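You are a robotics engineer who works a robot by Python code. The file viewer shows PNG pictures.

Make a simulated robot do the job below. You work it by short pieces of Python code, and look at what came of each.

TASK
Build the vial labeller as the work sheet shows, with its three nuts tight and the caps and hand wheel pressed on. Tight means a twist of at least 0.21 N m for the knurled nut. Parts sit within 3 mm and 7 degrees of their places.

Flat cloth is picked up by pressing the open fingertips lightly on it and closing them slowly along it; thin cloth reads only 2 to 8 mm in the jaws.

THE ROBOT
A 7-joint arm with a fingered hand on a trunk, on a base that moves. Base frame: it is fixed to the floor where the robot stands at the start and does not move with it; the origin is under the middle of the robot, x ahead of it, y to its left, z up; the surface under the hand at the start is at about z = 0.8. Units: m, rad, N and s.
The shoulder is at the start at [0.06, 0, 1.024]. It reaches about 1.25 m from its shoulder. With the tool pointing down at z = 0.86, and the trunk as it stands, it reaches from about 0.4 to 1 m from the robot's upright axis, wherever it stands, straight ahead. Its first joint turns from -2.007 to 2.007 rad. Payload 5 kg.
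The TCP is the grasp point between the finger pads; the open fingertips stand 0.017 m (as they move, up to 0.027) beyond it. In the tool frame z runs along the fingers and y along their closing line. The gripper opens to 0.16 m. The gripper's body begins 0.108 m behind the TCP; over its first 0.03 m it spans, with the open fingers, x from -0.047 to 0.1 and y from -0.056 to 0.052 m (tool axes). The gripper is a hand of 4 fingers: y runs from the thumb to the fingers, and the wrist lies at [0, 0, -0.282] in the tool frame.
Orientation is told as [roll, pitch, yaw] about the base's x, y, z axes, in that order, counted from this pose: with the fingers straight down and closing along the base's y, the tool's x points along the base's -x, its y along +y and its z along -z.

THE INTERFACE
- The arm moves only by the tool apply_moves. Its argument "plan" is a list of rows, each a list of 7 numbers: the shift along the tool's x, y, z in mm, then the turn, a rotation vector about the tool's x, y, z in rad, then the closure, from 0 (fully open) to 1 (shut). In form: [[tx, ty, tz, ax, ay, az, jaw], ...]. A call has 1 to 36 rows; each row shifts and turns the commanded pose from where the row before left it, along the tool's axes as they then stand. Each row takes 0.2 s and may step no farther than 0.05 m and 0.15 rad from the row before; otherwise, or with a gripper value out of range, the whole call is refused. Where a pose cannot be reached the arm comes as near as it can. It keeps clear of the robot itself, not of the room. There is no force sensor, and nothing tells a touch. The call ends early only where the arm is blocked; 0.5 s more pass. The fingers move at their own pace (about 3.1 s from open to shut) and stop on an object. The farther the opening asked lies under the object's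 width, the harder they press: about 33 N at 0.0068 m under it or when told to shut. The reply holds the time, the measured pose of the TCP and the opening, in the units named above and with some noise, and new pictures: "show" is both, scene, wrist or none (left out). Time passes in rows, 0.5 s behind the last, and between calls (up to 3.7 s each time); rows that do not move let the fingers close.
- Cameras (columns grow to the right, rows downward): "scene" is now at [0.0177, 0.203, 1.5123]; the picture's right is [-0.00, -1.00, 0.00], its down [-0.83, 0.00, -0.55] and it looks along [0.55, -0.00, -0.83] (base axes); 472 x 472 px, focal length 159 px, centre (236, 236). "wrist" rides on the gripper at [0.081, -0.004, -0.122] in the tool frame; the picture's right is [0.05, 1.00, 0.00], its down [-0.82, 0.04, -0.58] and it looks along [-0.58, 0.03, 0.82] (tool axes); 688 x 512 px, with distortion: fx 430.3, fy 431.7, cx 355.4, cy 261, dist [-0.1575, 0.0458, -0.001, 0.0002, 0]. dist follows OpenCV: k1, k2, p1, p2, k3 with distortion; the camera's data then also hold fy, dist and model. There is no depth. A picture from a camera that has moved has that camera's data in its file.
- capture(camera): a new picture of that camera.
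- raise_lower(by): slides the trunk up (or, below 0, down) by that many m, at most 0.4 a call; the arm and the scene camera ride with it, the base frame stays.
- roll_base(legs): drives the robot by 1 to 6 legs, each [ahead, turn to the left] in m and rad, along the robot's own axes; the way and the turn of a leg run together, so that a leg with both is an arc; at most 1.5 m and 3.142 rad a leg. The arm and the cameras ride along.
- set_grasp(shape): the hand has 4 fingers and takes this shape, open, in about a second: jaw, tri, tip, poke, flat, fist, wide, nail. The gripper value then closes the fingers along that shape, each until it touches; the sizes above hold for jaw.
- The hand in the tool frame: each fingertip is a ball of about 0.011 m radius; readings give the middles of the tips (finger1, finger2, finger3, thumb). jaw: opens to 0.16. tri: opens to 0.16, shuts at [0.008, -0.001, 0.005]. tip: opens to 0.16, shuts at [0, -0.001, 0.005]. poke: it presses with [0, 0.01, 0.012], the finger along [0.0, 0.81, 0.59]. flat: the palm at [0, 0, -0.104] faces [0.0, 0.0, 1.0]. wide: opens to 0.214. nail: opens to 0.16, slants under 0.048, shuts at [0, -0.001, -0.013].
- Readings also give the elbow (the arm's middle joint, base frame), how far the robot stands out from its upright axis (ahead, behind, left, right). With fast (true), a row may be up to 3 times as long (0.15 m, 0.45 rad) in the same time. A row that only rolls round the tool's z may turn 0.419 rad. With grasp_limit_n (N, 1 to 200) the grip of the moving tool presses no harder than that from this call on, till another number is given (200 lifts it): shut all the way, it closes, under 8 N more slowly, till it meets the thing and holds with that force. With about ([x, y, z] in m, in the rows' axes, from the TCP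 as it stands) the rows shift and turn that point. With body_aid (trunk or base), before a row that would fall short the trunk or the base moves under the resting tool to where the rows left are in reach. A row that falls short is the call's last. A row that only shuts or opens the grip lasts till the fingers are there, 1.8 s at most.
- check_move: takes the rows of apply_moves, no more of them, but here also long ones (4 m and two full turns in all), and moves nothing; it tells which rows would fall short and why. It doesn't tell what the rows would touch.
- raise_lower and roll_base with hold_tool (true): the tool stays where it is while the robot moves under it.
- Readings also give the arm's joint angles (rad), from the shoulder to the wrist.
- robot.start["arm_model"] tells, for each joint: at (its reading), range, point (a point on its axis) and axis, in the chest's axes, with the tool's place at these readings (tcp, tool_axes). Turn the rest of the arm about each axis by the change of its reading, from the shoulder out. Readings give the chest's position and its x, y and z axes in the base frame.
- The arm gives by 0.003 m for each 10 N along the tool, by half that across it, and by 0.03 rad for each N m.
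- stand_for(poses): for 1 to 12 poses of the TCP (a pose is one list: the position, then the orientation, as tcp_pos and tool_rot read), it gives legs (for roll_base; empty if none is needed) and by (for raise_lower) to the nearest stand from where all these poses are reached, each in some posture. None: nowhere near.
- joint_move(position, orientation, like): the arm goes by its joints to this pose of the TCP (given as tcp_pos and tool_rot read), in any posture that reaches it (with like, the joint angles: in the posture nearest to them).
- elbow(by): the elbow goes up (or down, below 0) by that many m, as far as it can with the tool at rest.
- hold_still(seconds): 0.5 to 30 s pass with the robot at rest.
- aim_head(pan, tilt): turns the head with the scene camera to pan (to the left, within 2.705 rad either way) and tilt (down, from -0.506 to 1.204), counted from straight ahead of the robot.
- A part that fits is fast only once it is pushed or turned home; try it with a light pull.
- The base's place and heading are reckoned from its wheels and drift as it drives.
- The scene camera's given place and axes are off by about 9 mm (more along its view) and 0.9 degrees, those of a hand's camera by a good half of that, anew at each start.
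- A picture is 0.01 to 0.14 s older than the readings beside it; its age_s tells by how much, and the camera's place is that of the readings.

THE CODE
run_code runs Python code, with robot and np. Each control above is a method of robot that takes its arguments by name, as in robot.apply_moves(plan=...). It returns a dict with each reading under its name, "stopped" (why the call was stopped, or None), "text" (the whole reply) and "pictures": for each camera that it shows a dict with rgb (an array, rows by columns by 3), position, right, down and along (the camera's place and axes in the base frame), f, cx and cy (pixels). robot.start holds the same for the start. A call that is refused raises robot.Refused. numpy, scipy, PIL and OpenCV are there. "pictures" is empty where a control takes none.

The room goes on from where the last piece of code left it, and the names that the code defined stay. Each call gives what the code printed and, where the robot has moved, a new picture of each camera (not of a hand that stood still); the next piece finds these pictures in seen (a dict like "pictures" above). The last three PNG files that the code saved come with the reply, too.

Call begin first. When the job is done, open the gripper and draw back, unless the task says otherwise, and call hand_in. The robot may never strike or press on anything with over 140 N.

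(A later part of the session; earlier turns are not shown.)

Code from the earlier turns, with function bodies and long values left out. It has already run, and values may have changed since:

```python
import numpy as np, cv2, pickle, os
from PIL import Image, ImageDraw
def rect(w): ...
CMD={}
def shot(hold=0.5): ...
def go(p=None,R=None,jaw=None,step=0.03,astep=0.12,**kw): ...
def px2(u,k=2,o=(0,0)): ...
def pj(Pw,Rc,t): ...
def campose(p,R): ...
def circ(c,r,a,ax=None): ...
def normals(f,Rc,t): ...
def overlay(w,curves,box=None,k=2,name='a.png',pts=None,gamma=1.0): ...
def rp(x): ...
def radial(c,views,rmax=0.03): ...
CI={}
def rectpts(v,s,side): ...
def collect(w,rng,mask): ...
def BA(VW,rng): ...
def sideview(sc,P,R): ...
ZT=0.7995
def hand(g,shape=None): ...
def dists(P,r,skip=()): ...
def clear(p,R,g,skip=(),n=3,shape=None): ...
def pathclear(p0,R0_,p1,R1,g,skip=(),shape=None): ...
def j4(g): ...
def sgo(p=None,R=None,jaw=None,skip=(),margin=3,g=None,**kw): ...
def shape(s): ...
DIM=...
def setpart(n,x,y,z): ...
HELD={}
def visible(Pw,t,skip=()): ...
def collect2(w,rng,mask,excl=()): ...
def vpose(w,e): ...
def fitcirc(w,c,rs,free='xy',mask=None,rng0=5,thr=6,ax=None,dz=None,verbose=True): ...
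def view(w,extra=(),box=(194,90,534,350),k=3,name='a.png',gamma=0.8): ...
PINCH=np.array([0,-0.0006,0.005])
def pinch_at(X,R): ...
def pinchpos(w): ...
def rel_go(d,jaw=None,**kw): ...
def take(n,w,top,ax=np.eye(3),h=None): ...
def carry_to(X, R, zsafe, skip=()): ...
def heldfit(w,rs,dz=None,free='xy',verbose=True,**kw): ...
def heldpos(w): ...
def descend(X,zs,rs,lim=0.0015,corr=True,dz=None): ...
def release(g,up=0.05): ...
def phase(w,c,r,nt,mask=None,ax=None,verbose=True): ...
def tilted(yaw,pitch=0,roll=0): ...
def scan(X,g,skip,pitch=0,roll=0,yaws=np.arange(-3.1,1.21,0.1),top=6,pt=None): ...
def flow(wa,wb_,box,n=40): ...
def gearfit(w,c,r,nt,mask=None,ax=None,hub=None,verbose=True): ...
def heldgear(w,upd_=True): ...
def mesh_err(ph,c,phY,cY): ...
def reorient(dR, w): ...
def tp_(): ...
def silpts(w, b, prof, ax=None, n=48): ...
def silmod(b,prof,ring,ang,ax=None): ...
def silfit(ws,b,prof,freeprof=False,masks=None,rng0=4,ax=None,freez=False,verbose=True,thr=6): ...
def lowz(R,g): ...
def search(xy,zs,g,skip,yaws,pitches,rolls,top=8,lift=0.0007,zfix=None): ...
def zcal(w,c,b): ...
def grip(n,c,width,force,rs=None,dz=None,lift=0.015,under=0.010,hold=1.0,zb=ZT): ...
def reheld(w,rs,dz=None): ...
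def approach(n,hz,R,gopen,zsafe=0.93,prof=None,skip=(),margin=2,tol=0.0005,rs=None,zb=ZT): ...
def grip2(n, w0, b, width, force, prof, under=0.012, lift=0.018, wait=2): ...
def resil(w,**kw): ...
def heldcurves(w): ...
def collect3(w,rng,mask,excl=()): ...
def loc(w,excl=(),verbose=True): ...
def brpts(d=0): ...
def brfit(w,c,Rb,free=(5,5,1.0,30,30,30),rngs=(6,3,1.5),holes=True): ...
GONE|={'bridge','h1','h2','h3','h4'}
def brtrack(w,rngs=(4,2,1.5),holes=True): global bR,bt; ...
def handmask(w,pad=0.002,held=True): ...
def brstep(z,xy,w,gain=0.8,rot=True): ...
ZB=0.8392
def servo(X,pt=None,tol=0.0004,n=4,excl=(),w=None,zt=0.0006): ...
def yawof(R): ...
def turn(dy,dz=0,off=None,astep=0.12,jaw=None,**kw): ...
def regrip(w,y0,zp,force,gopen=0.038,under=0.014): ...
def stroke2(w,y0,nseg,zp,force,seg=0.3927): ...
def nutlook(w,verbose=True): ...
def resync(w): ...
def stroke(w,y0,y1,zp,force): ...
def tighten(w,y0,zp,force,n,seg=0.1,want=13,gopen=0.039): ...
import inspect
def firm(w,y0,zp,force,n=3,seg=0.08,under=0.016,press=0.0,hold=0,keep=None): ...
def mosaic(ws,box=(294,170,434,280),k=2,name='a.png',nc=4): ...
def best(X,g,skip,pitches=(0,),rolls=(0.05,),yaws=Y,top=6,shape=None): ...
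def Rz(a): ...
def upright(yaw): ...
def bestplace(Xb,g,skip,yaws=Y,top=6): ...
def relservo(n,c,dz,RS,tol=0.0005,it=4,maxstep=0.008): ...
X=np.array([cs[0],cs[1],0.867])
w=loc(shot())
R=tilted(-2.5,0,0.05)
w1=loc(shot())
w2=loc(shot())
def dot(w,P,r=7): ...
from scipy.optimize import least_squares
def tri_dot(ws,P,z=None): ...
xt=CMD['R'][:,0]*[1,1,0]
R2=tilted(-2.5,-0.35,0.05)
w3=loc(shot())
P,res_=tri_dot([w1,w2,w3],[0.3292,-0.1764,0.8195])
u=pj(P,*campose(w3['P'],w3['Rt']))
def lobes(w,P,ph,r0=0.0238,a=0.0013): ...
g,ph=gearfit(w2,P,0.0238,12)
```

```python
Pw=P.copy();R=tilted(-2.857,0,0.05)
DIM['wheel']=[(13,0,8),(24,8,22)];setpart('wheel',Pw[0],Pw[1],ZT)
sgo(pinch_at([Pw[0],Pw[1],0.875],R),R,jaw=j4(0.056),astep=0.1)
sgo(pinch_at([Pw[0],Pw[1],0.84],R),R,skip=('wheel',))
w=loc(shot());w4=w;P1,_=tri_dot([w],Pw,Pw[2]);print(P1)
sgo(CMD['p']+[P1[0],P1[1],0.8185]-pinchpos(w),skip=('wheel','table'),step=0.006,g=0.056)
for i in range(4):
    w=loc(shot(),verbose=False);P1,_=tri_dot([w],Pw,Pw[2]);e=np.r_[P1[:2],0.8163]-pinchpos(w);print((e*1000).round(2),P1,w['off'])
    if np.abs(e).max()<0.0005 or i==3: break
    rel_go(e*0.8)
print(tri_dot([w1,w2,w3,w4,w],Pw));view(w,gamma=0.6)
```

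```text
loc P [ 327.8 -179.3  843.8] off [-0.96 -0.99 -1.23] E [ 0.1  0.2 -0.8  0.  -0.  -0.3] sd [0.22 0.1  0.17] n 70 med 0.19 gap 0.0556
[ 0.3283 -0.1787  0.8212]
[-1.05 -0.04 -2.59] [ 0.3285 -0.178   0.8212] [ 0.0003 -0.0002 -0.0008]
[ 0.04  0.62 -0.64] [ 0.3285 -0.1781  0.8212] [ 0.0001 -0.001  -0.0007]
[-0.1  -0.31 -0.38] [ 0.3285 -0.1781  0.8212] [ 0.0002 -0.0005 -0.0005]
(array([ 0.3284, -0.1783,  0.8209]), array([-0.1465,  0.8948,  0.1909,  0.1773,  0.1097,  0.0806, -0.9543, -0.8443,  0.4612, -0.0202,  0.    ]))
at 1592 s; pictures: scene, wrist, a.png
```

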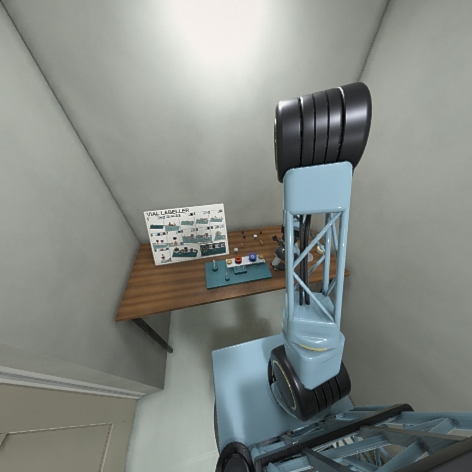

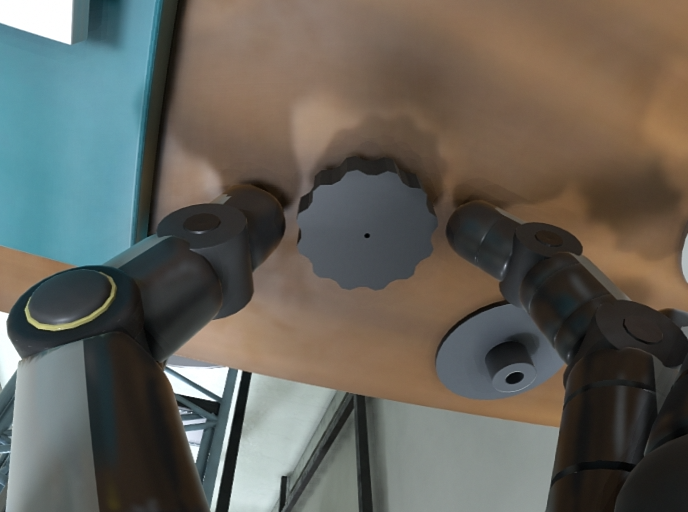

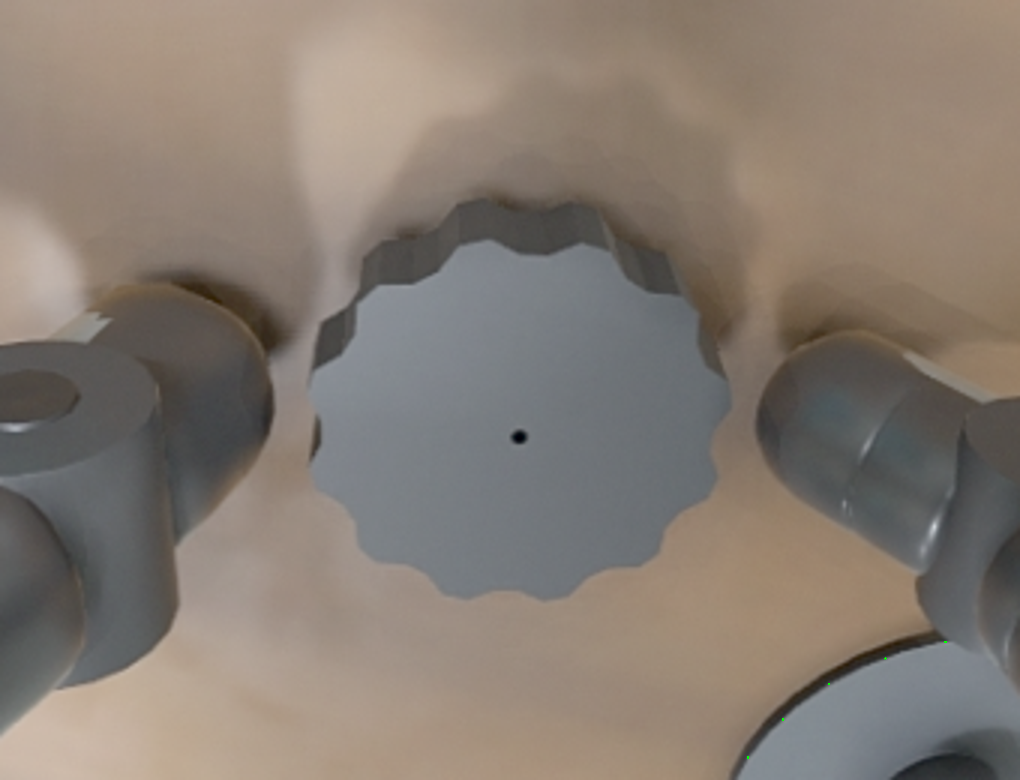

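```python
def helddot(w):
    ax=w['Rt']@HELD['R'];top=w['P']+w['Rt']@HELD['t']+ax[:,2]*HELD['h'];p,_=tri_dot([w],top,top[2]);return p,(p-top)*1000
go(jaw=j4(0.044-0.013),grasp_limit_n=12);w0=loc(shot(0.8));P1,_=tri_dot([w0],Pw,0.8212);print(P1,(w0['tips']*1000).round(1).tolist(),w0['gap'])
take('wheel',w0,P1,h=0.0217)
rel_go([0,0,0.02],step=0.005);w=loc(shot());print(helddot(w))
Image.fromarray(np.hstack([np.array(view(x,name=None,box=(274,130,454,310),k=4,gamma=0.65)) for x in (w0,w)])).save('a.png')
bestplace([0.396,0.0561,0.8655],0.054,('org','pO','red'),np.arange(-3,1.2,0.1),6)
```

```text
loc P [ 328.2 -178.9  820.9] off [-0.34 -1.28 -1.27] E [ 0.1 -0.8 -0.8 -0.1  0.  -0.2] sd [0.23 0.09 0.15] n 63 med 0.25 gap 0.0404
[ 0.3278 -0.1784  0.8212] [[30.5, 99.4, 2.5], [-0.6, 28.8, 6.2], [-30.1, 105.5, 0.1], [0.8, -33.5, 4.0]] 0.0404
held bottom in tool [-0.22 -1.53 21.35]
loc P [ 328.3 -178.7  840.5] off [-0.23 -1.15 -1.69] E [ 0.3 -0.4 -1.4  0.  -0.2 -0.4] sd [0.22 0.1  0.17] n 70 med 0.21 gap 0.0404
(array([ 0.3279, -0.1783,  0.8408]), array([ 0.0022, -0.0106,  0.    ]))
   ([(18.0, 'nut3', 'fnail'), (19.5, 'gR', 'thumb')], -0.6)
   ([(16.5, 'nut3', 'fnail'), (19.1, 'blue', 'thumb')], -0.5)
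   ([(15.9, 'gR', 'thumb'), (20.1, 'nut3', 'fnail')], -0.7)
   ([(14.6, 'gM', 'thumb'), (18.4, 'nut3', 'tnail')], -2.4)
   ([(14.6, 'blue', 'spareD'), (15.5, 'nut3', 'tnail')], -2.5)
   ([(13.8, 'gM', 'finger'), (17.6, 'gL', 'spareM')], 0.8)
at 1596 s; pictures: scene, wrist, a.png
```

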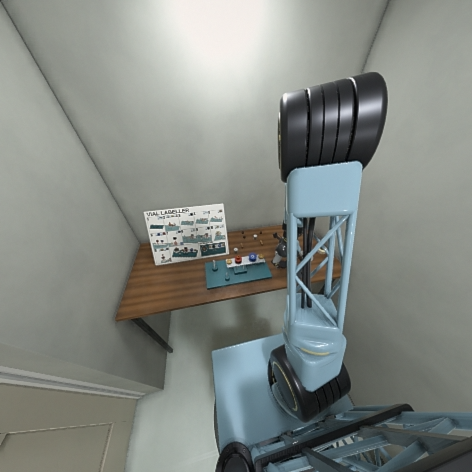

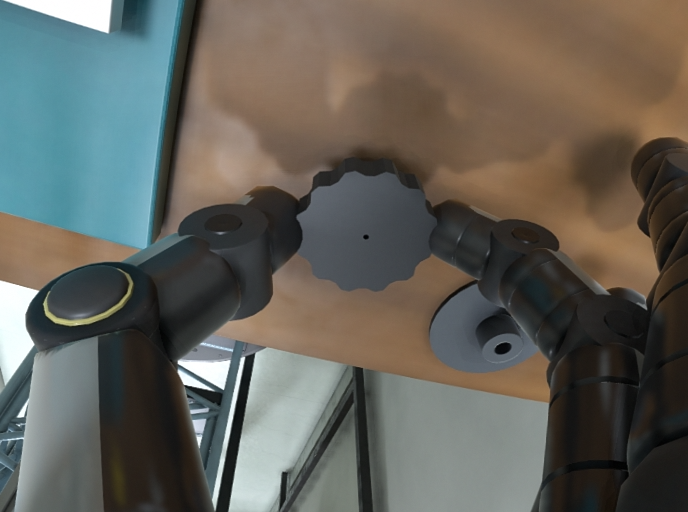

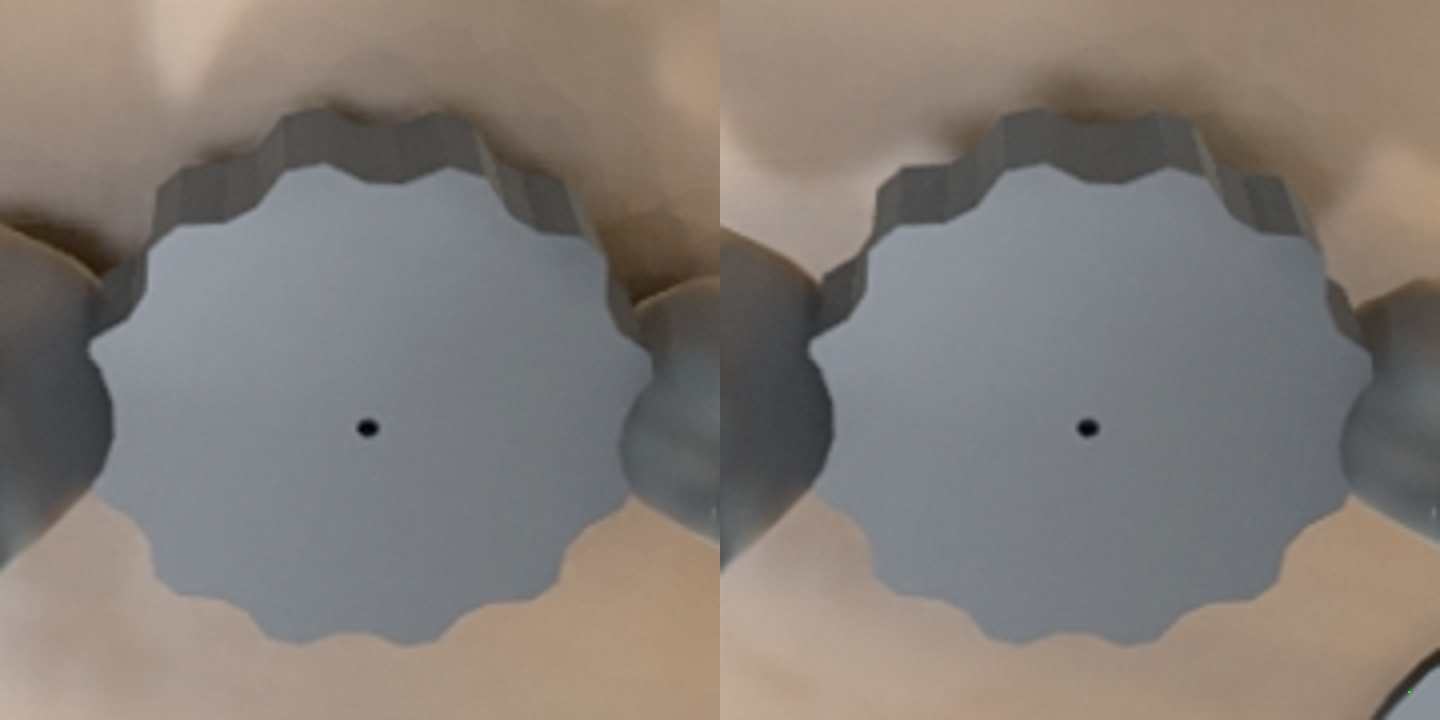

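```python
resync(w);GONE.discard('orgT')
R=upright(-0.6)
sgo(CMD['p']+[0,0,0.095],step=0.02)
sgo(CMD['p']+[0.06,0.08,0],R,step=0.02,astep=0.1)
carry_to([0.396,0.0561,0.925],R,0.91)
w=loc(shot(),('orgT',));print(w['roff'],w['q'],helddot(w))
cs,_=fitcirc(w,CI['orgT'][:3],CI['orgT'][3:]);view(w)
```

```text
loc P [397.   58.  948.6] off [0.85 1.29 2.23] E [ 0.2  0.5 -0.4 -0.1  0.2  0.9] sd [0.15 0.14 0.22] n 136 med 0.43 gap 0.0404
[ 0.0004  0.0017 -0.0046] [-0.269  0.187 -0.197  2.124  0.101  0.808 -0.953] (array([0.3968, 0.0574, 0.9489]), array([-0.0079,  0.0534,  0.    ]))
circ [395.7   55.88 879.5 ] d [-0.32 -0.2  -0.  ] tilt [0. 0.] D [ 9.01 15.88] n 63 med 0.13
at 1605 s; pictures: scene, wrist, a.png
```

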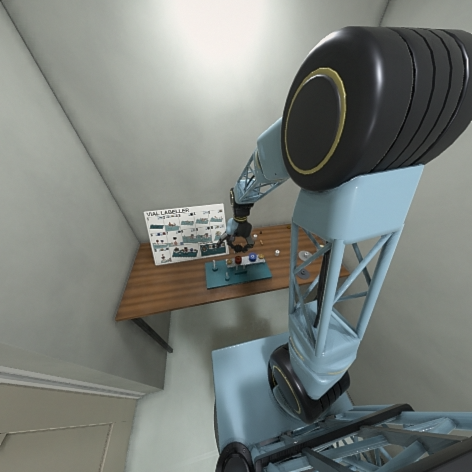

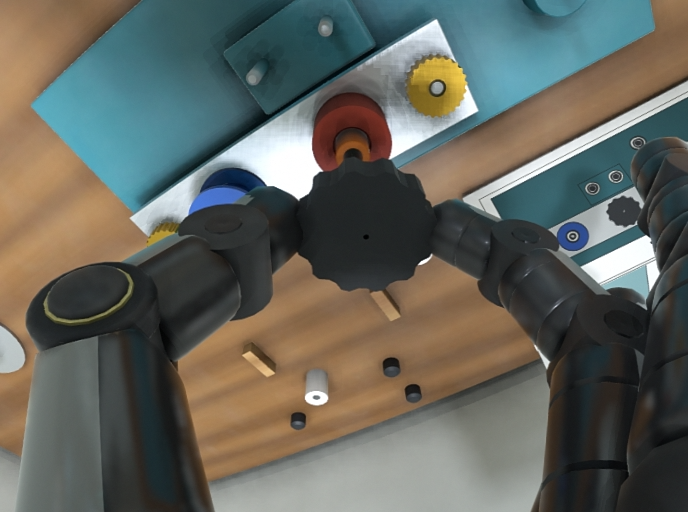

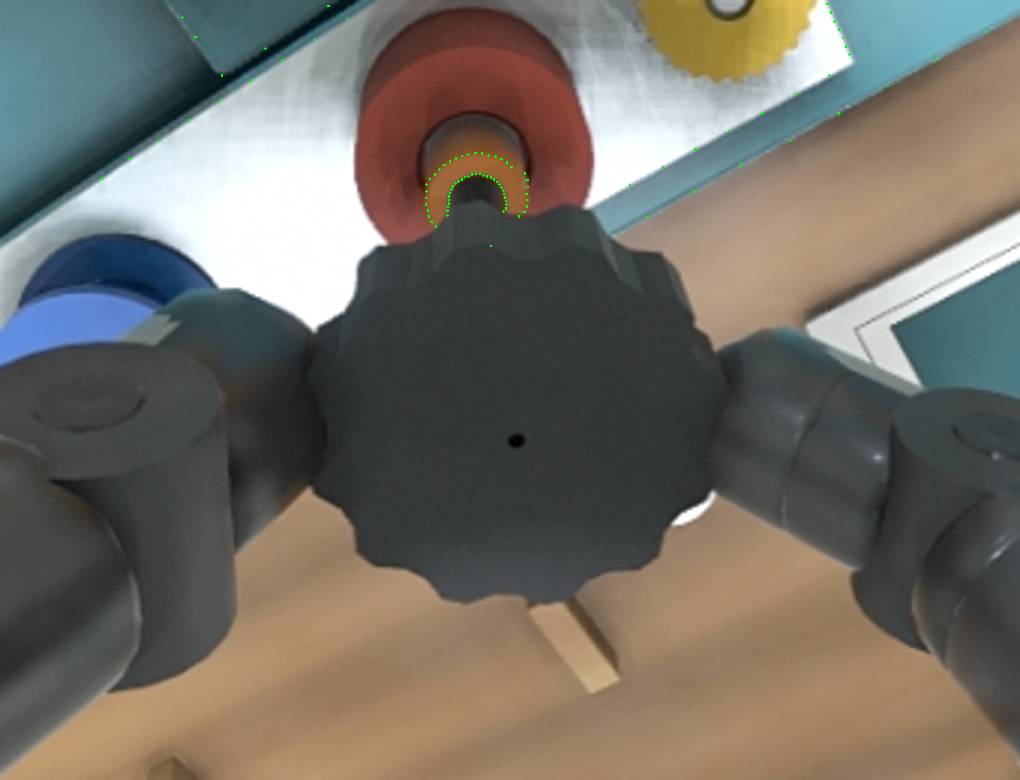

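```python
X=np.array([(cs[0]+0.3959)/2,(cs[1]+0.0560)/2,0.8825])
rel_go(X-heldpos(w),step=0.008)
GONE.add('orgT')
w=servo(X,HELD['t'],tol=0.0003)
def desc2(X,zs,slipf,lim=0.0012,off0=None,corr=True):
    w=loc(shot(),verbose=False);off0=w['off'][2] if off0 is None else off0
    for z in zs:
        e=np.array([X[0],X[1],z])-heldpos(w);e[:2]=np.clip(e[:2],-0.0006,0.0006)*0.5*corr
        rel_go(e,step=0.002);w=loc(shot(),verbose=False);b=heldpos(w);s_=slipf(w)
        print(' z',round(z*1000,1),'bottom',((b-[X[0],X[1],0])*1000).round(2),'lag',round((w['off'][2]-off0)*1000,2),'slip',np.round(s_,2),'gap',w['gap'])
        if w['off'][2]-off0>lim or np.linalg.norm(s_)>0.7: print('RESISTANCE');break
    w['off0']=off0;return w
w=desc2(X,[0.880,0.878,0.876,0.874,0.872,0.870,0.868,0.866],lambda w:helddot(w)[1][:2]);view(w,gamma=0.6)
```

```text
servo err [-0.46 -0.09  0.56]
 servo err [-0.49 -0.07  0.55]
 servo err [ 0.32 -0.33  0.66]
 servo err [0.49 0.42 0.  ]
 servo err [0.55 0.44 0.08]
 z 880.0 bottom [  0.72   0.5  879.45] lag -0.55 slip [-0.01  0.06] gap 0.0404
 z 878.0 bottom [  0.43  -0.16 878.61] lag 0.05 slip [-0.01  0.06] gap 0.0404
 z 876.0 bottom [ -0.36   0.19 876.33] lag 0.38 slip [-0.01  0.06] gap 0.0404
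 z 874.0 bottom [  0.16   0.18 873.35] lag -0.27 slip [-0.01  0.05] gap 0.0404
 z 872.0 bottom [  0.05   0.54 872.35] lag 0.09 slip [-0.01  0.05] gap 0.0404
 z 870.0 bottom [  0.17  -0.41 869.95] lag 0.04 slip [-0.    0.05] gap 0.0404
 z 868.0 bottom [ -0.35  -0.25 868.94] lag 0.97 slip [0.09 0.01] gap 0.0404
 z 866.0 bottom [ -0.07  -0.26 868.64] lag 3.61 slip [ 0.6  -0.09] gap 0.0404
RESISTANCE
at 1620 s; pictures: scene, wrist, a.png
```

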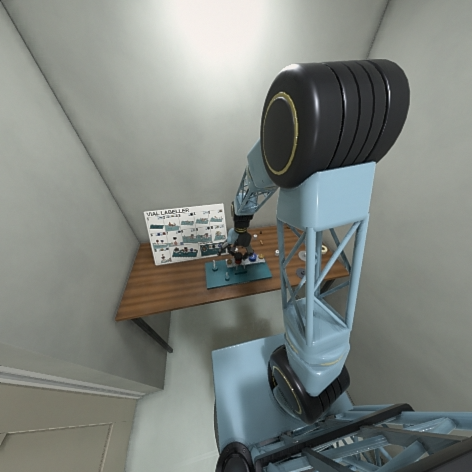

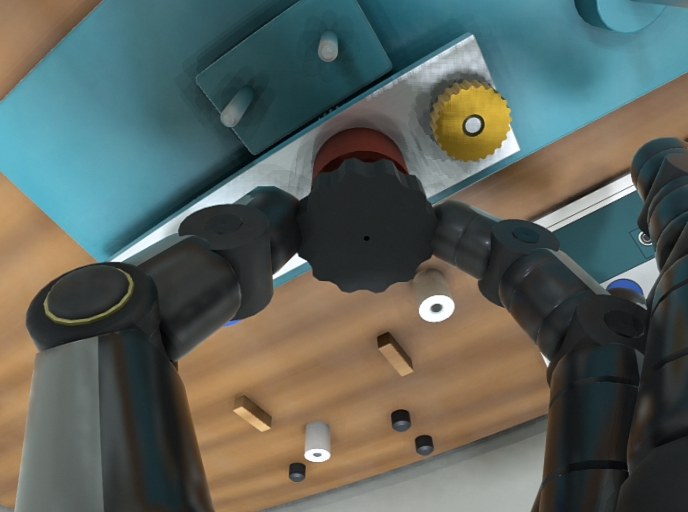

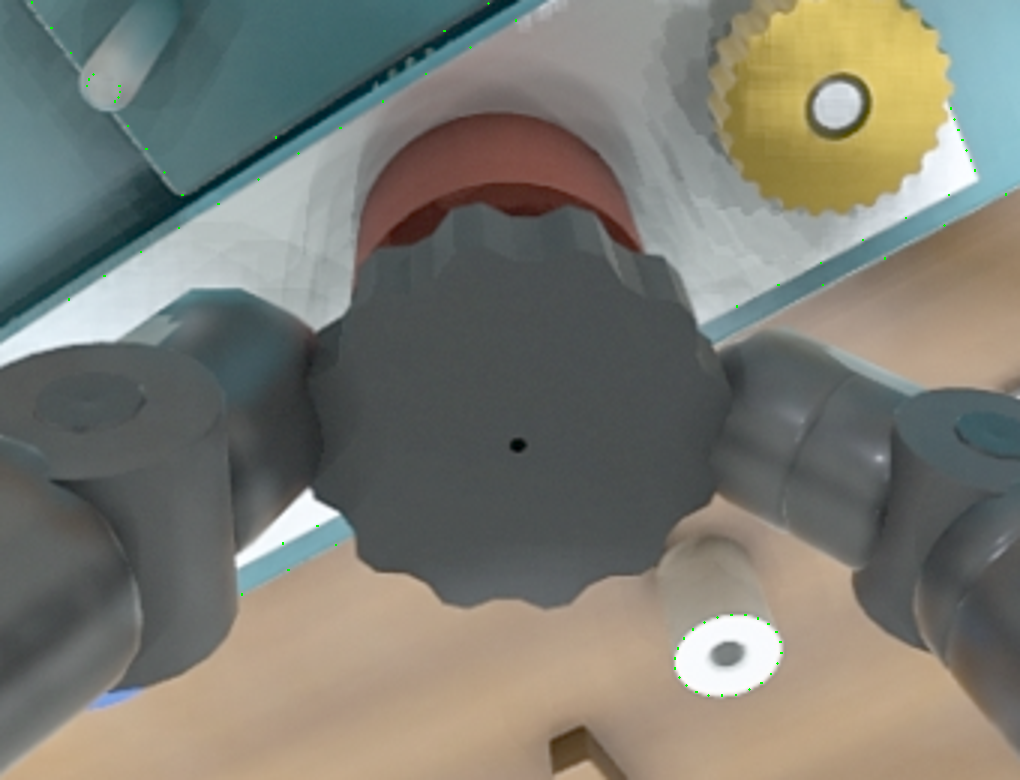

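```python
rel_go([0,0,0.003]);w=release(0.056,0.03)
setpart('wheel',X[0],X[1],0.869)
w=loc(shot());resync(w)
def wheeltop(w,z0):
    p,_=tri_dot([w],[X[0],X[1],z0],z0);return zcal(w,p,np.r_[X[:2],0])
print(wheeltop(w,0.891));view(w,name='b.png',gamma=0.6)
print(gearfit(w,[X[0],X[1],0.891],0.0238,12))
R=tilted(-0.6,0,0)
sgo(pinch_at([X[0],X[1],0.915],R),R,skip=('wheel',))
go(jaw=1.0,grasp_limit_n=25);w=loc(shot(1.0));print((w['tips']*1000).round(1).tolist(),w['gap']);view(w,gamma=0.6)
```

```text
tips [[30.0, 117.0, -7.0], [-0.0, 37.0, 7.0], [-30.0, 121.0, -12.0], [-0.0, -41.0, 4.0]] 0.0565
loc P [395.3  56.2 919.6] off [0.39 1.13 1.48] E [ 0.2  0.3 -0.1 -0.4  0.6  1. ] sd [0.11 0.12 0.22] n 160 med 0.42 gap 0.0565
[0.3958 0.056  0.8911]
gear c [395.9   55.86 891.  ] d [ 0.1  -0.08  0.  ] phase frac 0.378 n 12 rms 0.57
(array([0.3959, 0.0559, 0.891 ]), np.float64(0.1977173392776071))
loc P [396.8  56.8 920.2] off [0.62 0.38 0.25] E [ 0.7  0.3 -0.  -0.2 -0.   1.1] sd [0.11 0.12 0.19] n 133 med 0.38 gap 0.0
[[29.9, 102.7, -0.1], [0.0, 7.1, 6.4], [-29.6, 102.3, -0.3], [-0.2, -10.9, 2.9]] 0.0
at 1630 s; pictures: scene, wrist, b.png, a.png
```

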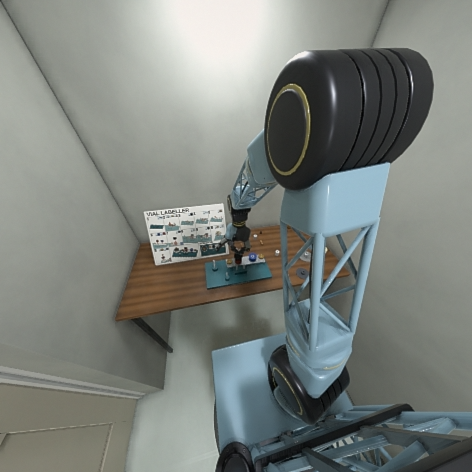

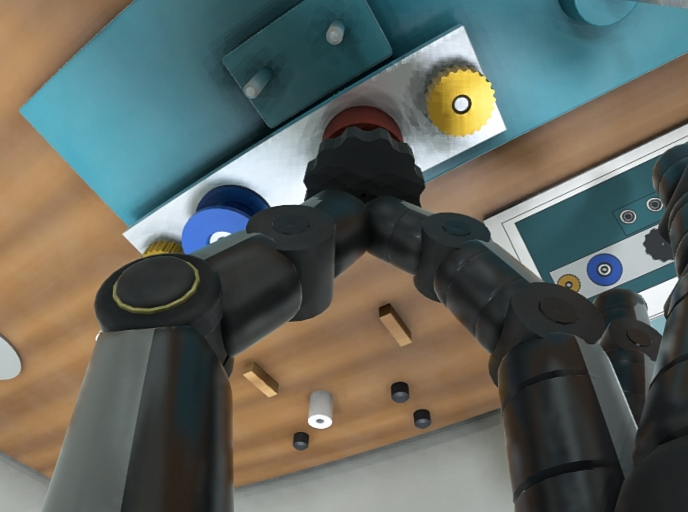

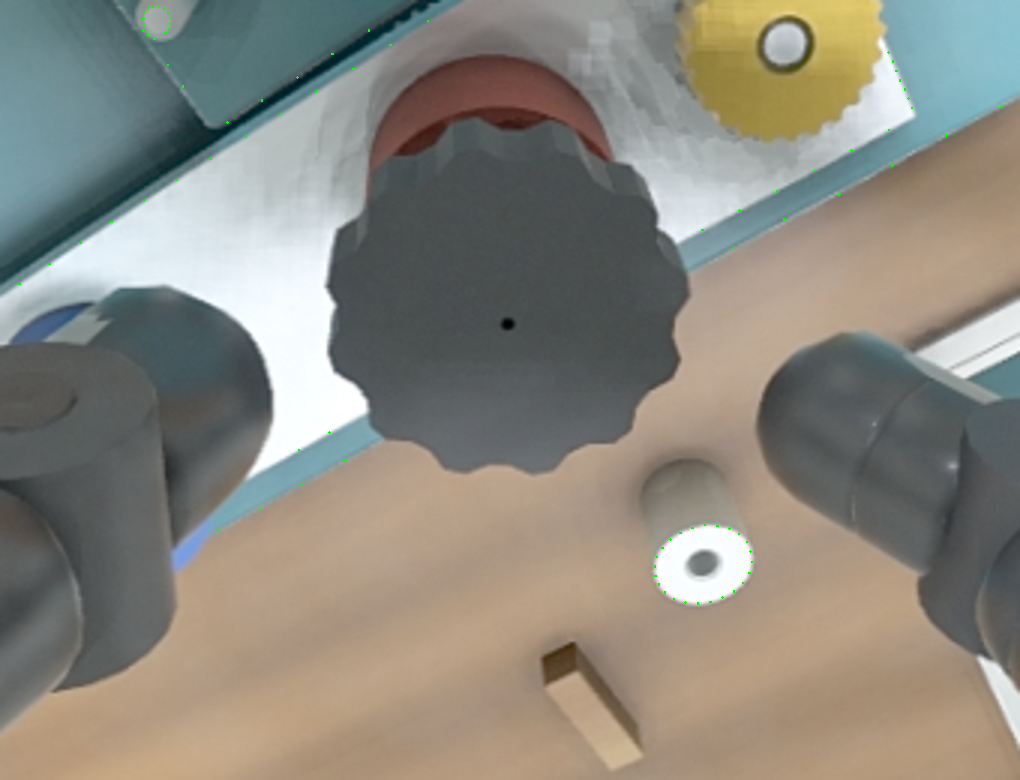

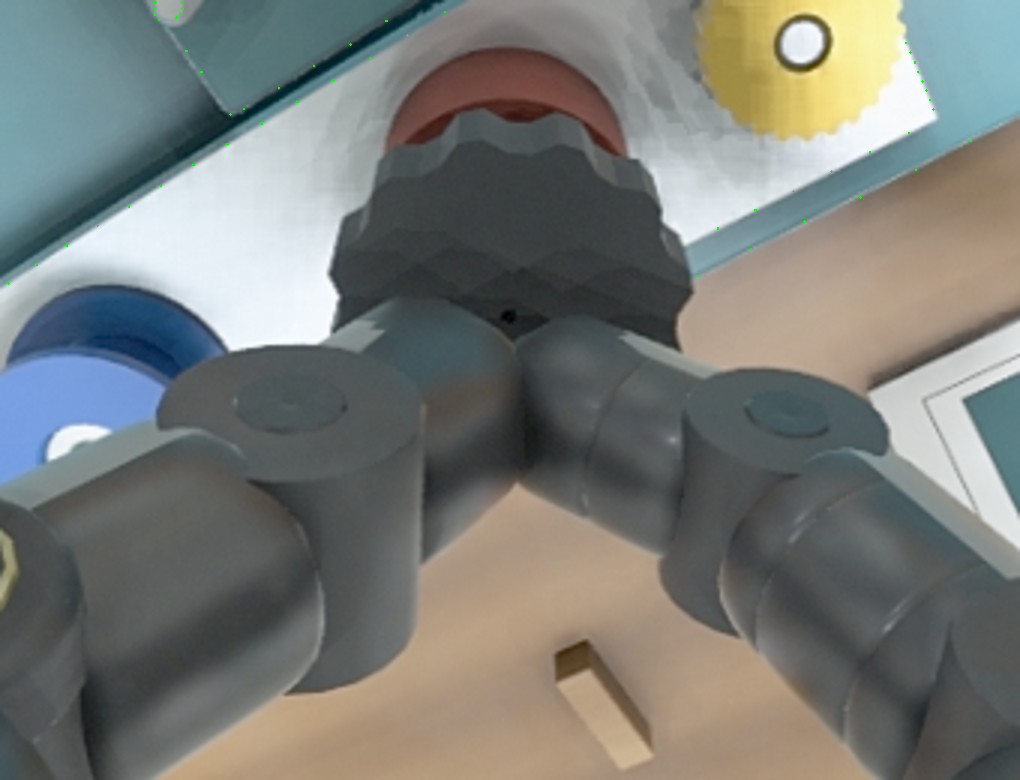

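```python
def press(X,z0,fmax=45,step=0.0015,n=16,pt=None,trav=None):
    pt=PINCH if pt is None else pt
    w=servo(np.r_[X[:2],z0],pt,tol=0.0006,n=2);off0=w['off'][2];ws=[]
    for i in range(n):
        rel_go([0,0,-step]);w=loc(shot(),verbose=False);p=w['P']+w['Rt']@pt;lag=(w['off'][2]-off0)*1000;ws.append(w)
        print(f" pinch {((p-np.r_[X[:2],0])*1000).round(2).tolist()} lag {lag:.2f} F~{lag*3.33:.0f} tips {(w['tips'][[1,3]]*1000).round(1).tolist()}")
        if lag*3.33>fmax or np.hypot(*(p-X)[:2])>0.003: break
    w['ws']=ws;w['lagz']=lag;return w
w=press(X,0.908,fmax=42)
wp=w
rel_go([0,0,w['lagz']/1000+0.012],step=0.005)
w=loc(shot());print(wheeltop(w,0.888))
mosaic(wp['ws'],box=(274,90,454,260),k=2,name='b.png');view(w,gamma=0.6)
```

```text
servo err [-0.64 -0.32 -7.23]
 servo err [-0.41 -0.61 -1.31]
 servo err [-0.26  0.28 -0.07]
 pinch [-0.1, -0.05, 906.54] lag -0.03 F~-0 tips [[0.0, 7.1, 6.4], [-0.2, -10.9, 2.9]]
 pinch [0.04, -0.01, 905.44] lag 0.37 F~1 tips [[0.0, 7.1, 6.4], [-0.2, -10.9, 2.9]]
 pinch [-0.02, -0.2, 904.99] lag 1.42 F~5 tips [[0.0, 7.1, 6.4], [-0.2, -10.9, 2.9]]
 pinch [-0.08, -0.23, 905.06] lag 3.00 F~10 tips [[0.0, 7.1, 6.4], [-0.2, -10.9, 2.9]]
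 pinch [-0.08, -0.27, 905.02] lag 4.45 F~15 tips [[0.0, 7.1, 6.4], [-0.2, -10.9, 2.9]]
 pinch [-0.06, -0.32, 904.96] lag 5.90 F~20 tips [[0.0, 7.1, 6.4], [-0.2, -10.9, 2.9]]
 pinch [0.0, -0.29, 904.92] lag 7.35 F~24 tips [[0.0, 7.1, 6.4], [-0.2, -10.9, 2.9]]
 pinch [0.02, -0.44, 904.71] lag 8.64 F~29 tips [[0.0, 7.1, 6.4], [-0.2, -10.9, 2.9]]
 pinch [0.06, -0.44, 904.73] lag 10.17 F~34 tips [[0.0, 7.1, 6.4], [-0.2, -10.9, 2.9]]
 pinch [0.14, -0.33, 904.34] lag 11.27 F~38 tips [[-0.4, 6.0, 4.5], [-0.2, -10.9, 2.9]]
 pinch [0.22, -0.32, 904.27] lag 12.70 F~42 tips [[-0.4, 6.0, 4.5], [-0.2, -10.9, 2.9]]
loc P [396.4  56.7 921.6] off [0.78 0.77 0.66] E [ 0.2  0.5 -0.2  0.   0.1  1.1] sd [0.1  0.11 0.19] n 136 med 0.37 gap 0.0
[0.3959 0.0562 0.892 ]
at 1645 s; pictures: scene, wrist, b.png, a.png
```

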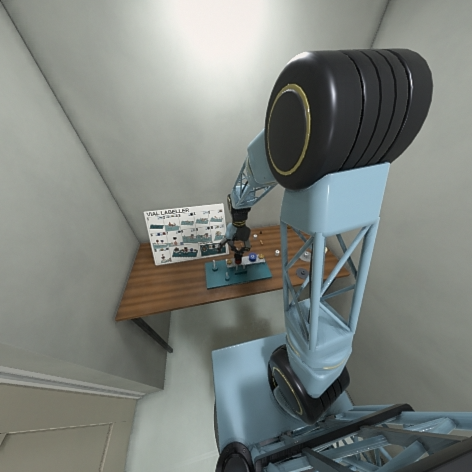

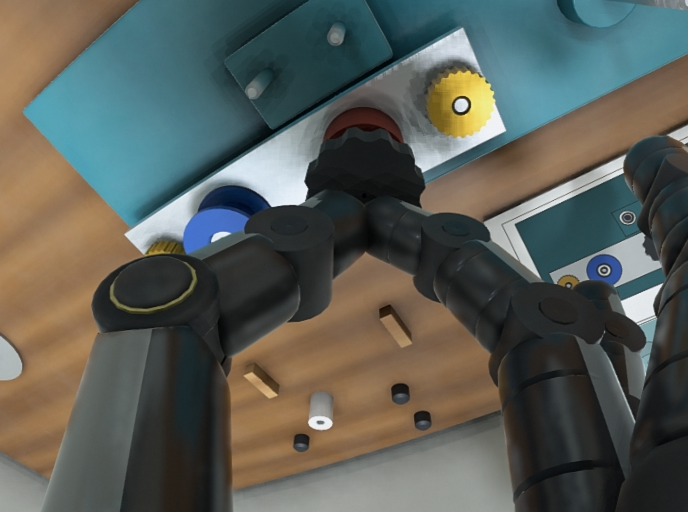

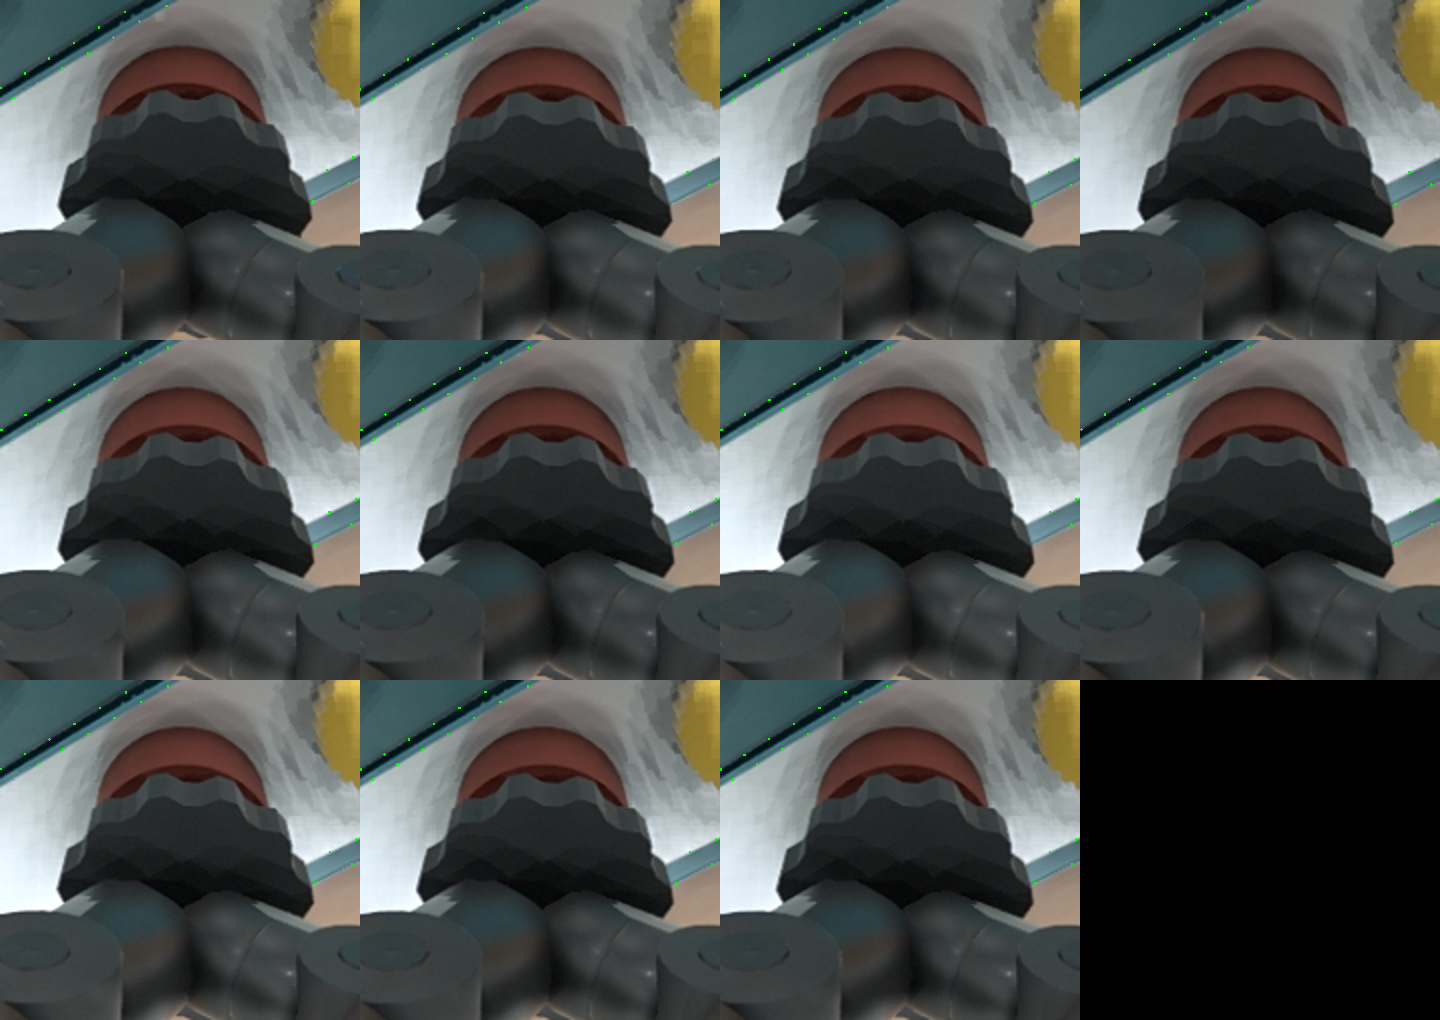

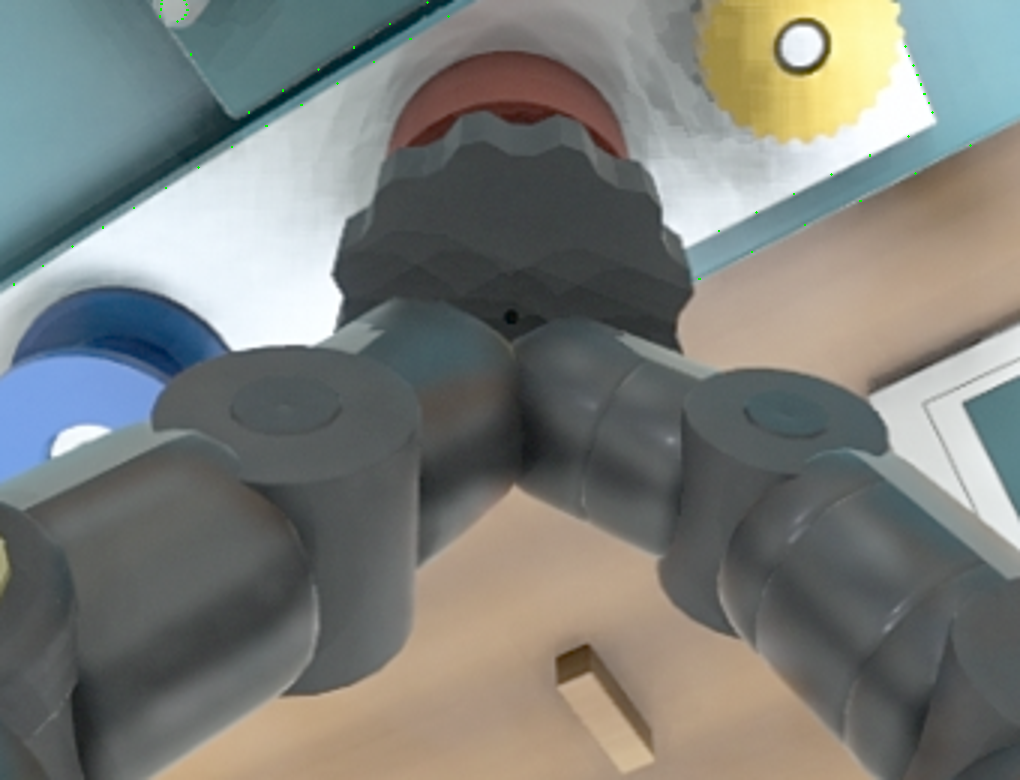

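```python
go(jaw=j4(0.056));R=tilted(-0.6,0,0.05)
go(pinch_at([X[0],X[1],0.915],R),R);w=loc(shot(1.0));resync(w);tw=wheeltop(w,0.891);print(tw)
rel_go([X[0],X[1],0.887]-pinchpos(w),step=0.008)
w=servo(np.r_[X[:2],0.8865],n=2)
go(jaw=j4(0.044-0.012),grasp_limit_n=8);w=loc(shot(0.8));off0=w['off'][2];print('top',wheeltop(w,0.891)[2],w['gap'])
for i in range(6):
    rel_go([0,0,0.001]);w=loc(shot(),verbose=False);lag=(w['off'][2]-off0)*1000
    print('pinch',(pinchpos(w)*1000).round(2),'lag',round(lag,2),'top',round(wheeltop(w,0.891+i*0.0005)[2]*1000,2))
    if lag<-1.3: break
view(w,gamma=0.6)
```

```text
loc P [396.6  56.3 919.8] off [ 0.61  0.05 -0.18] E [ 0.   0.1 -0.1 -0.4  0.8  1.1] sd [0.11 0.12 0.22] n 146 med 0.44 gap 0.0567
[0.3958 0.056  0.8915]
 servo err [ 0.21  0.23 -0.2 ]
loc P [395.8  56.  891.5] off [-0.19 -0.27 -0.54] E [ 0.2  1.1 -0.2 -0.5  0.3  0.7] sd [0.09 0.11 0.22] n 167 med 0.38 gap 0.0411
top 0.8913713398321846 0.0411
pinch [395.54  55.85 887.61] lag 0.15 top 892.31
pinch [395.55  55.92 889.41] lag 0.95 top 894.08
pinch [395.48  56.03 889.81] lag 0.35 top 894.06
pinch [395.47  56.01 889.82] lag -0.65 top 893.88
pinch [395.4   56.04 890.45] lag -1.01 top 893.95
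pinch [395.5   56.16 890.92] lag -1.55 top 893.95
at 1657 s; pictures: scene, wrist, a.png
```

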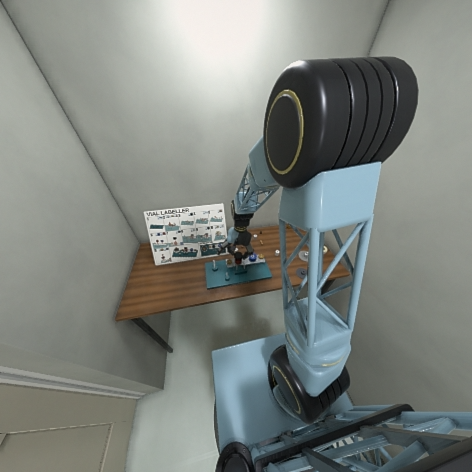

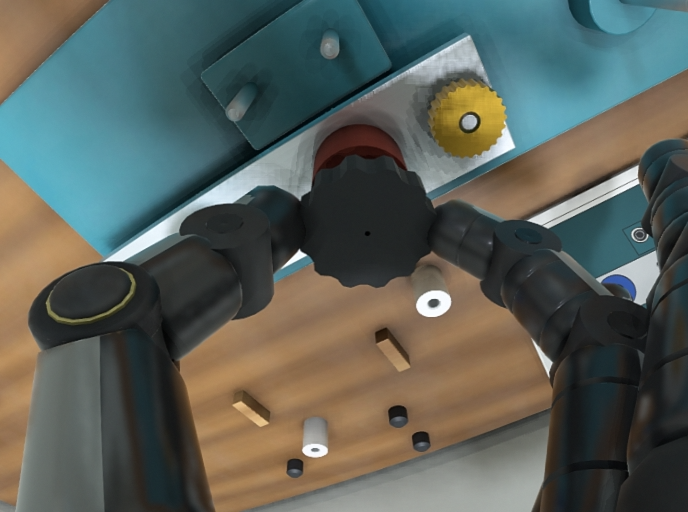

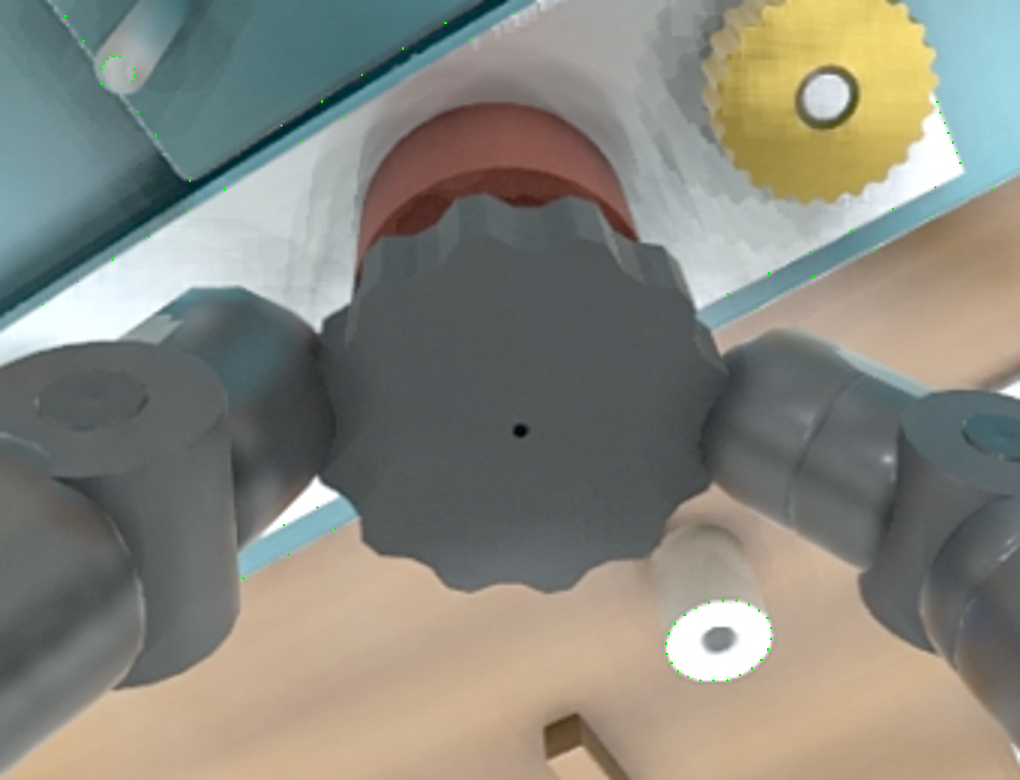

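```python
rel_go([0,0,-0.0068],step=0.002);w=loc(shot(),verbose=False);print('top',wheeltop(w,0.891)[2],w['off'][2]-off0)
w=release(0.056,0.05);w=loc(shot());resync(w);print(wheeltop(w,0.891))
setpart('wheel',X[0],X[1],0.8695)
for n in ('wr1','wr2','wr3'):
    print(n);o=best([*CI[n][:2],0.820],0.031,(n,'table'),pitches=(0,-0.15,0.15),yaws=np.arange(-3.6,1.3,0.1),top=6)
for n in ('gR','gM','gL'):
    print(n);o=best([*CI[n][:2],0.8395+0.0205],0.029,(n,),pitches=(0,-0.15,0.15),yaws=np.arange(-3.6,1.5,0.1),top=8)
```

```text
top 0.8907844562874739 0.0005940143632772177
tips [[29.0, 122.0, -12.0], [0.0, 38.0, 6.0], [-30.0, 125.0, -15.0], [0.0, -41.0, 4.0]] 0.0562
loc P [395.6  56.5 941.6] off [-0.41  0.3   0.42] E [ 0.   0.4 -0.3 -0.5  0.7  0.9] sd [0.13 0.13 0.21] n 155 med 0.43 gap 0.0562
[0.396  0.0563 0.8909]
wr1
   ((13.8, 'sheet', 'cam'), -2.1, 0, 0.05)
   ((12.6, 'wheel', 'thumb3'), -2.2, 0.15, 0.05)
   ((12.3, 'st2', 'finger'), -2.3, 0.15, 0.05)
   ((10.6, 'st2', 'finger'), -2.4, 0.15, 0.05)
   ((9.2, 'wheel', 'thumb2'), -2.0, 0, 0.05)
   ((9.2, 'st2', 'finger'), -2.5, 0.15, 0.05)
wr2
   ((25.0, 'st1', 'finger'), -3.1, 0.15, 0.05)
   ((22.8, 'st2', 'spareD'), 1.1, -0.15, 0.05)
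   ((22.8, 'st1', 'finger'), 1.2, 0.15, 0.05)
   ((22.8, 'st1', 'finger'), 1.2, 0, 0.05)
   ((22.7, 'st1', 'finger'), 1.2, -0.15, 0.05)
   ((22.4, 'st1', 'finger'), -3.2, 0.15, 0.05)
wr3
   ((60.2, 'st1', 'spareD'), -2.0, 0.15, 0.05)
   ((59.6, 'plate', 'thumb2'), -2.1, 0.15, 0.05)
   ((58.3, 'st1', 'spareD'), -2.0, 0, 0.05)
   ((57.2, 'plate', 'thumb2'), -2.1, 0, 0.05)
   ((56.6, 'nut2', 'thumb2'), -2.0, -0.15, 0.05)
   ((56.2, 'plate', 'thumb2'), -2.2, 0.15, 0.05)
gR
   ((5.3, 'bridge', 'tnail'), 0.9, -0.15, 0.05)
   ((4.9, 'bridge', 'tnail'), 1.0, 0, 0.05)
   ((4.9, 'bridge', 'tnail'), 1.0, -0.15, 0.05)
   ((4.9, 'bridge', 'tnail'), 0.9, 0, 0.05)
   ((4.8, 'bridge', 'tnail'), 0.9, 0.15, 0.05)
   ((4.5, 'bridge', 'tnail'), 1.1, -0.15, 0.05)
   ((4.1, 'gL', 'spareD'), 0.8, -0.15, 0.05)
   ((3.0, 'wheel', 'thumb2'), 1.0, 0.15, 0.05)
gM
   ((6.7, 'block', 'tnail'), -0.9, 0, 0.05)
   ((6.6, 'block', 'tnail'), -0.9, -0.15, 0.05)
   ((6.4, 'nut3', 'finger'), -0.9, 0.15, 0.05)
   ((6.2, 'nut3', 'finger'), -1.0, 0, 0.05)
   ((6.2, 'nut3', 'finger'), -1.0, -0.15, 0.05)
   ((6.1, 'nut3', 'finger'), -1.1, -0.15, 0.05)
   ((6.0, 'wheel', 'finger2'), -1.0, 0.15, 0.05)
   ((5.5, 'sp', 'spareM'), -0.8, 0.15, 0.05)
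gL
   ((12.8, 'bossG', 'thumb'), 1.4, 0.15, 0.05)
   ((12.8, 'bossG', 'thumb'), 1.4, 0, 0.05)
   ((12.8, 'bossG', 'thumb'), 1.4, -0.15, 0.05)
   ((12.8, 'bossG', 'thumb'), 1.3, 0.15, 0.05)
   ((12.8, 'bossG', 'thumb'), 1.3, 0, 0.05)
   ((12.8, 'bossG', 'thumb'), 1.3, -0.15, 0.05)
   ((12.8, 'bossG', 'thumb'), 1.2, 0.15, 0.05)
   ((12.8, 'bossG', 'thumb'), 1.2, 0, 0.05)
at 1664 s; pictures: scene, wrist
```

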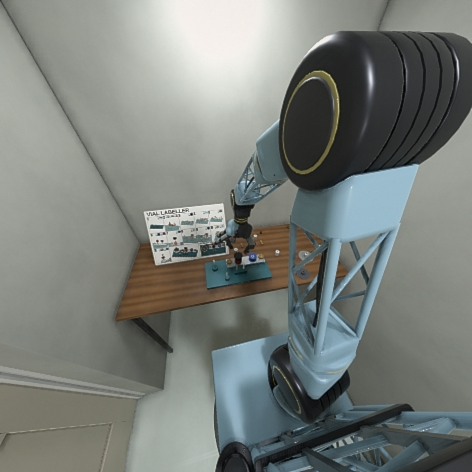

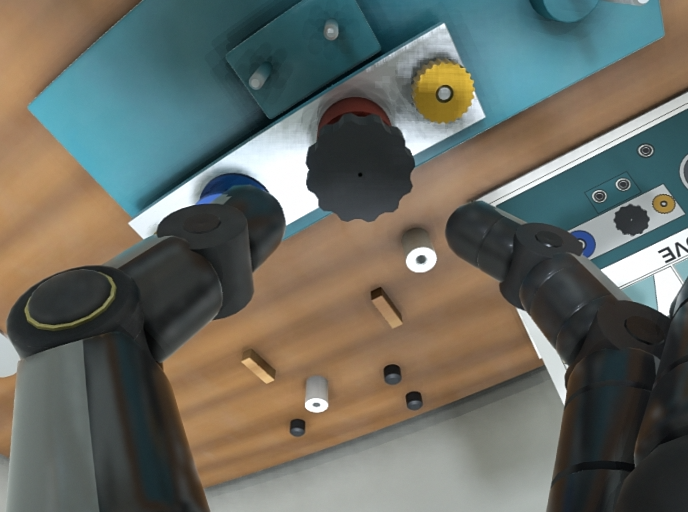

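```python
R=tilted(-2.0,0,0.05)
sgo([0.42,-0.03,0.96],astep=0.1)
w,c=approach('wr3',0.8205,R,0.031,zsafe=0.93)
print(radial(c,[w],0.014));view(w,box=(284,150,444,290),k=6)
```

```text
loc P [ 430.7 -191.6  849.3] off [ 0.47 -0.8  -1.24] E [-0.4 -0.1  0.1  0.   0.1 -0. ] sd [0.21 0.11 0.2 ] n 88 med 0.22 gap 0.0322
circ [ 429.97 -190.79  825.37] d [ 0.08 -0.1  -0.  ] tilt [ 0. -0.] D [21.12] n 48 med 0.08
circ [ 429.7  -191.06  825.37] d [-0.27 -0.27 -0.  ] tilt [ 0. -0.] D [21.06] n 48 med 0.1
 err [ 0.12  0.19 -2.34] off [ 0.1 -1.3 -0.9] sd [0.21 0.1  0.19]
circ [ 429.67 -190.86  825.37] d [-0.04  0.2  -0.  ] tilt [ 0. -0.] D [21.05] n 48 med 0.07
 err [ 0.12  0.26 -0.02] off [-0.  -1.3 -0.9] sd [0.21 0.1  0.19]
(1, [(np.float64(6.2), 14), (np.float64(8.8), 46), (np.float64(21.0), 64)])
at 1673 s; pictures: scene, wrist, a.png
```

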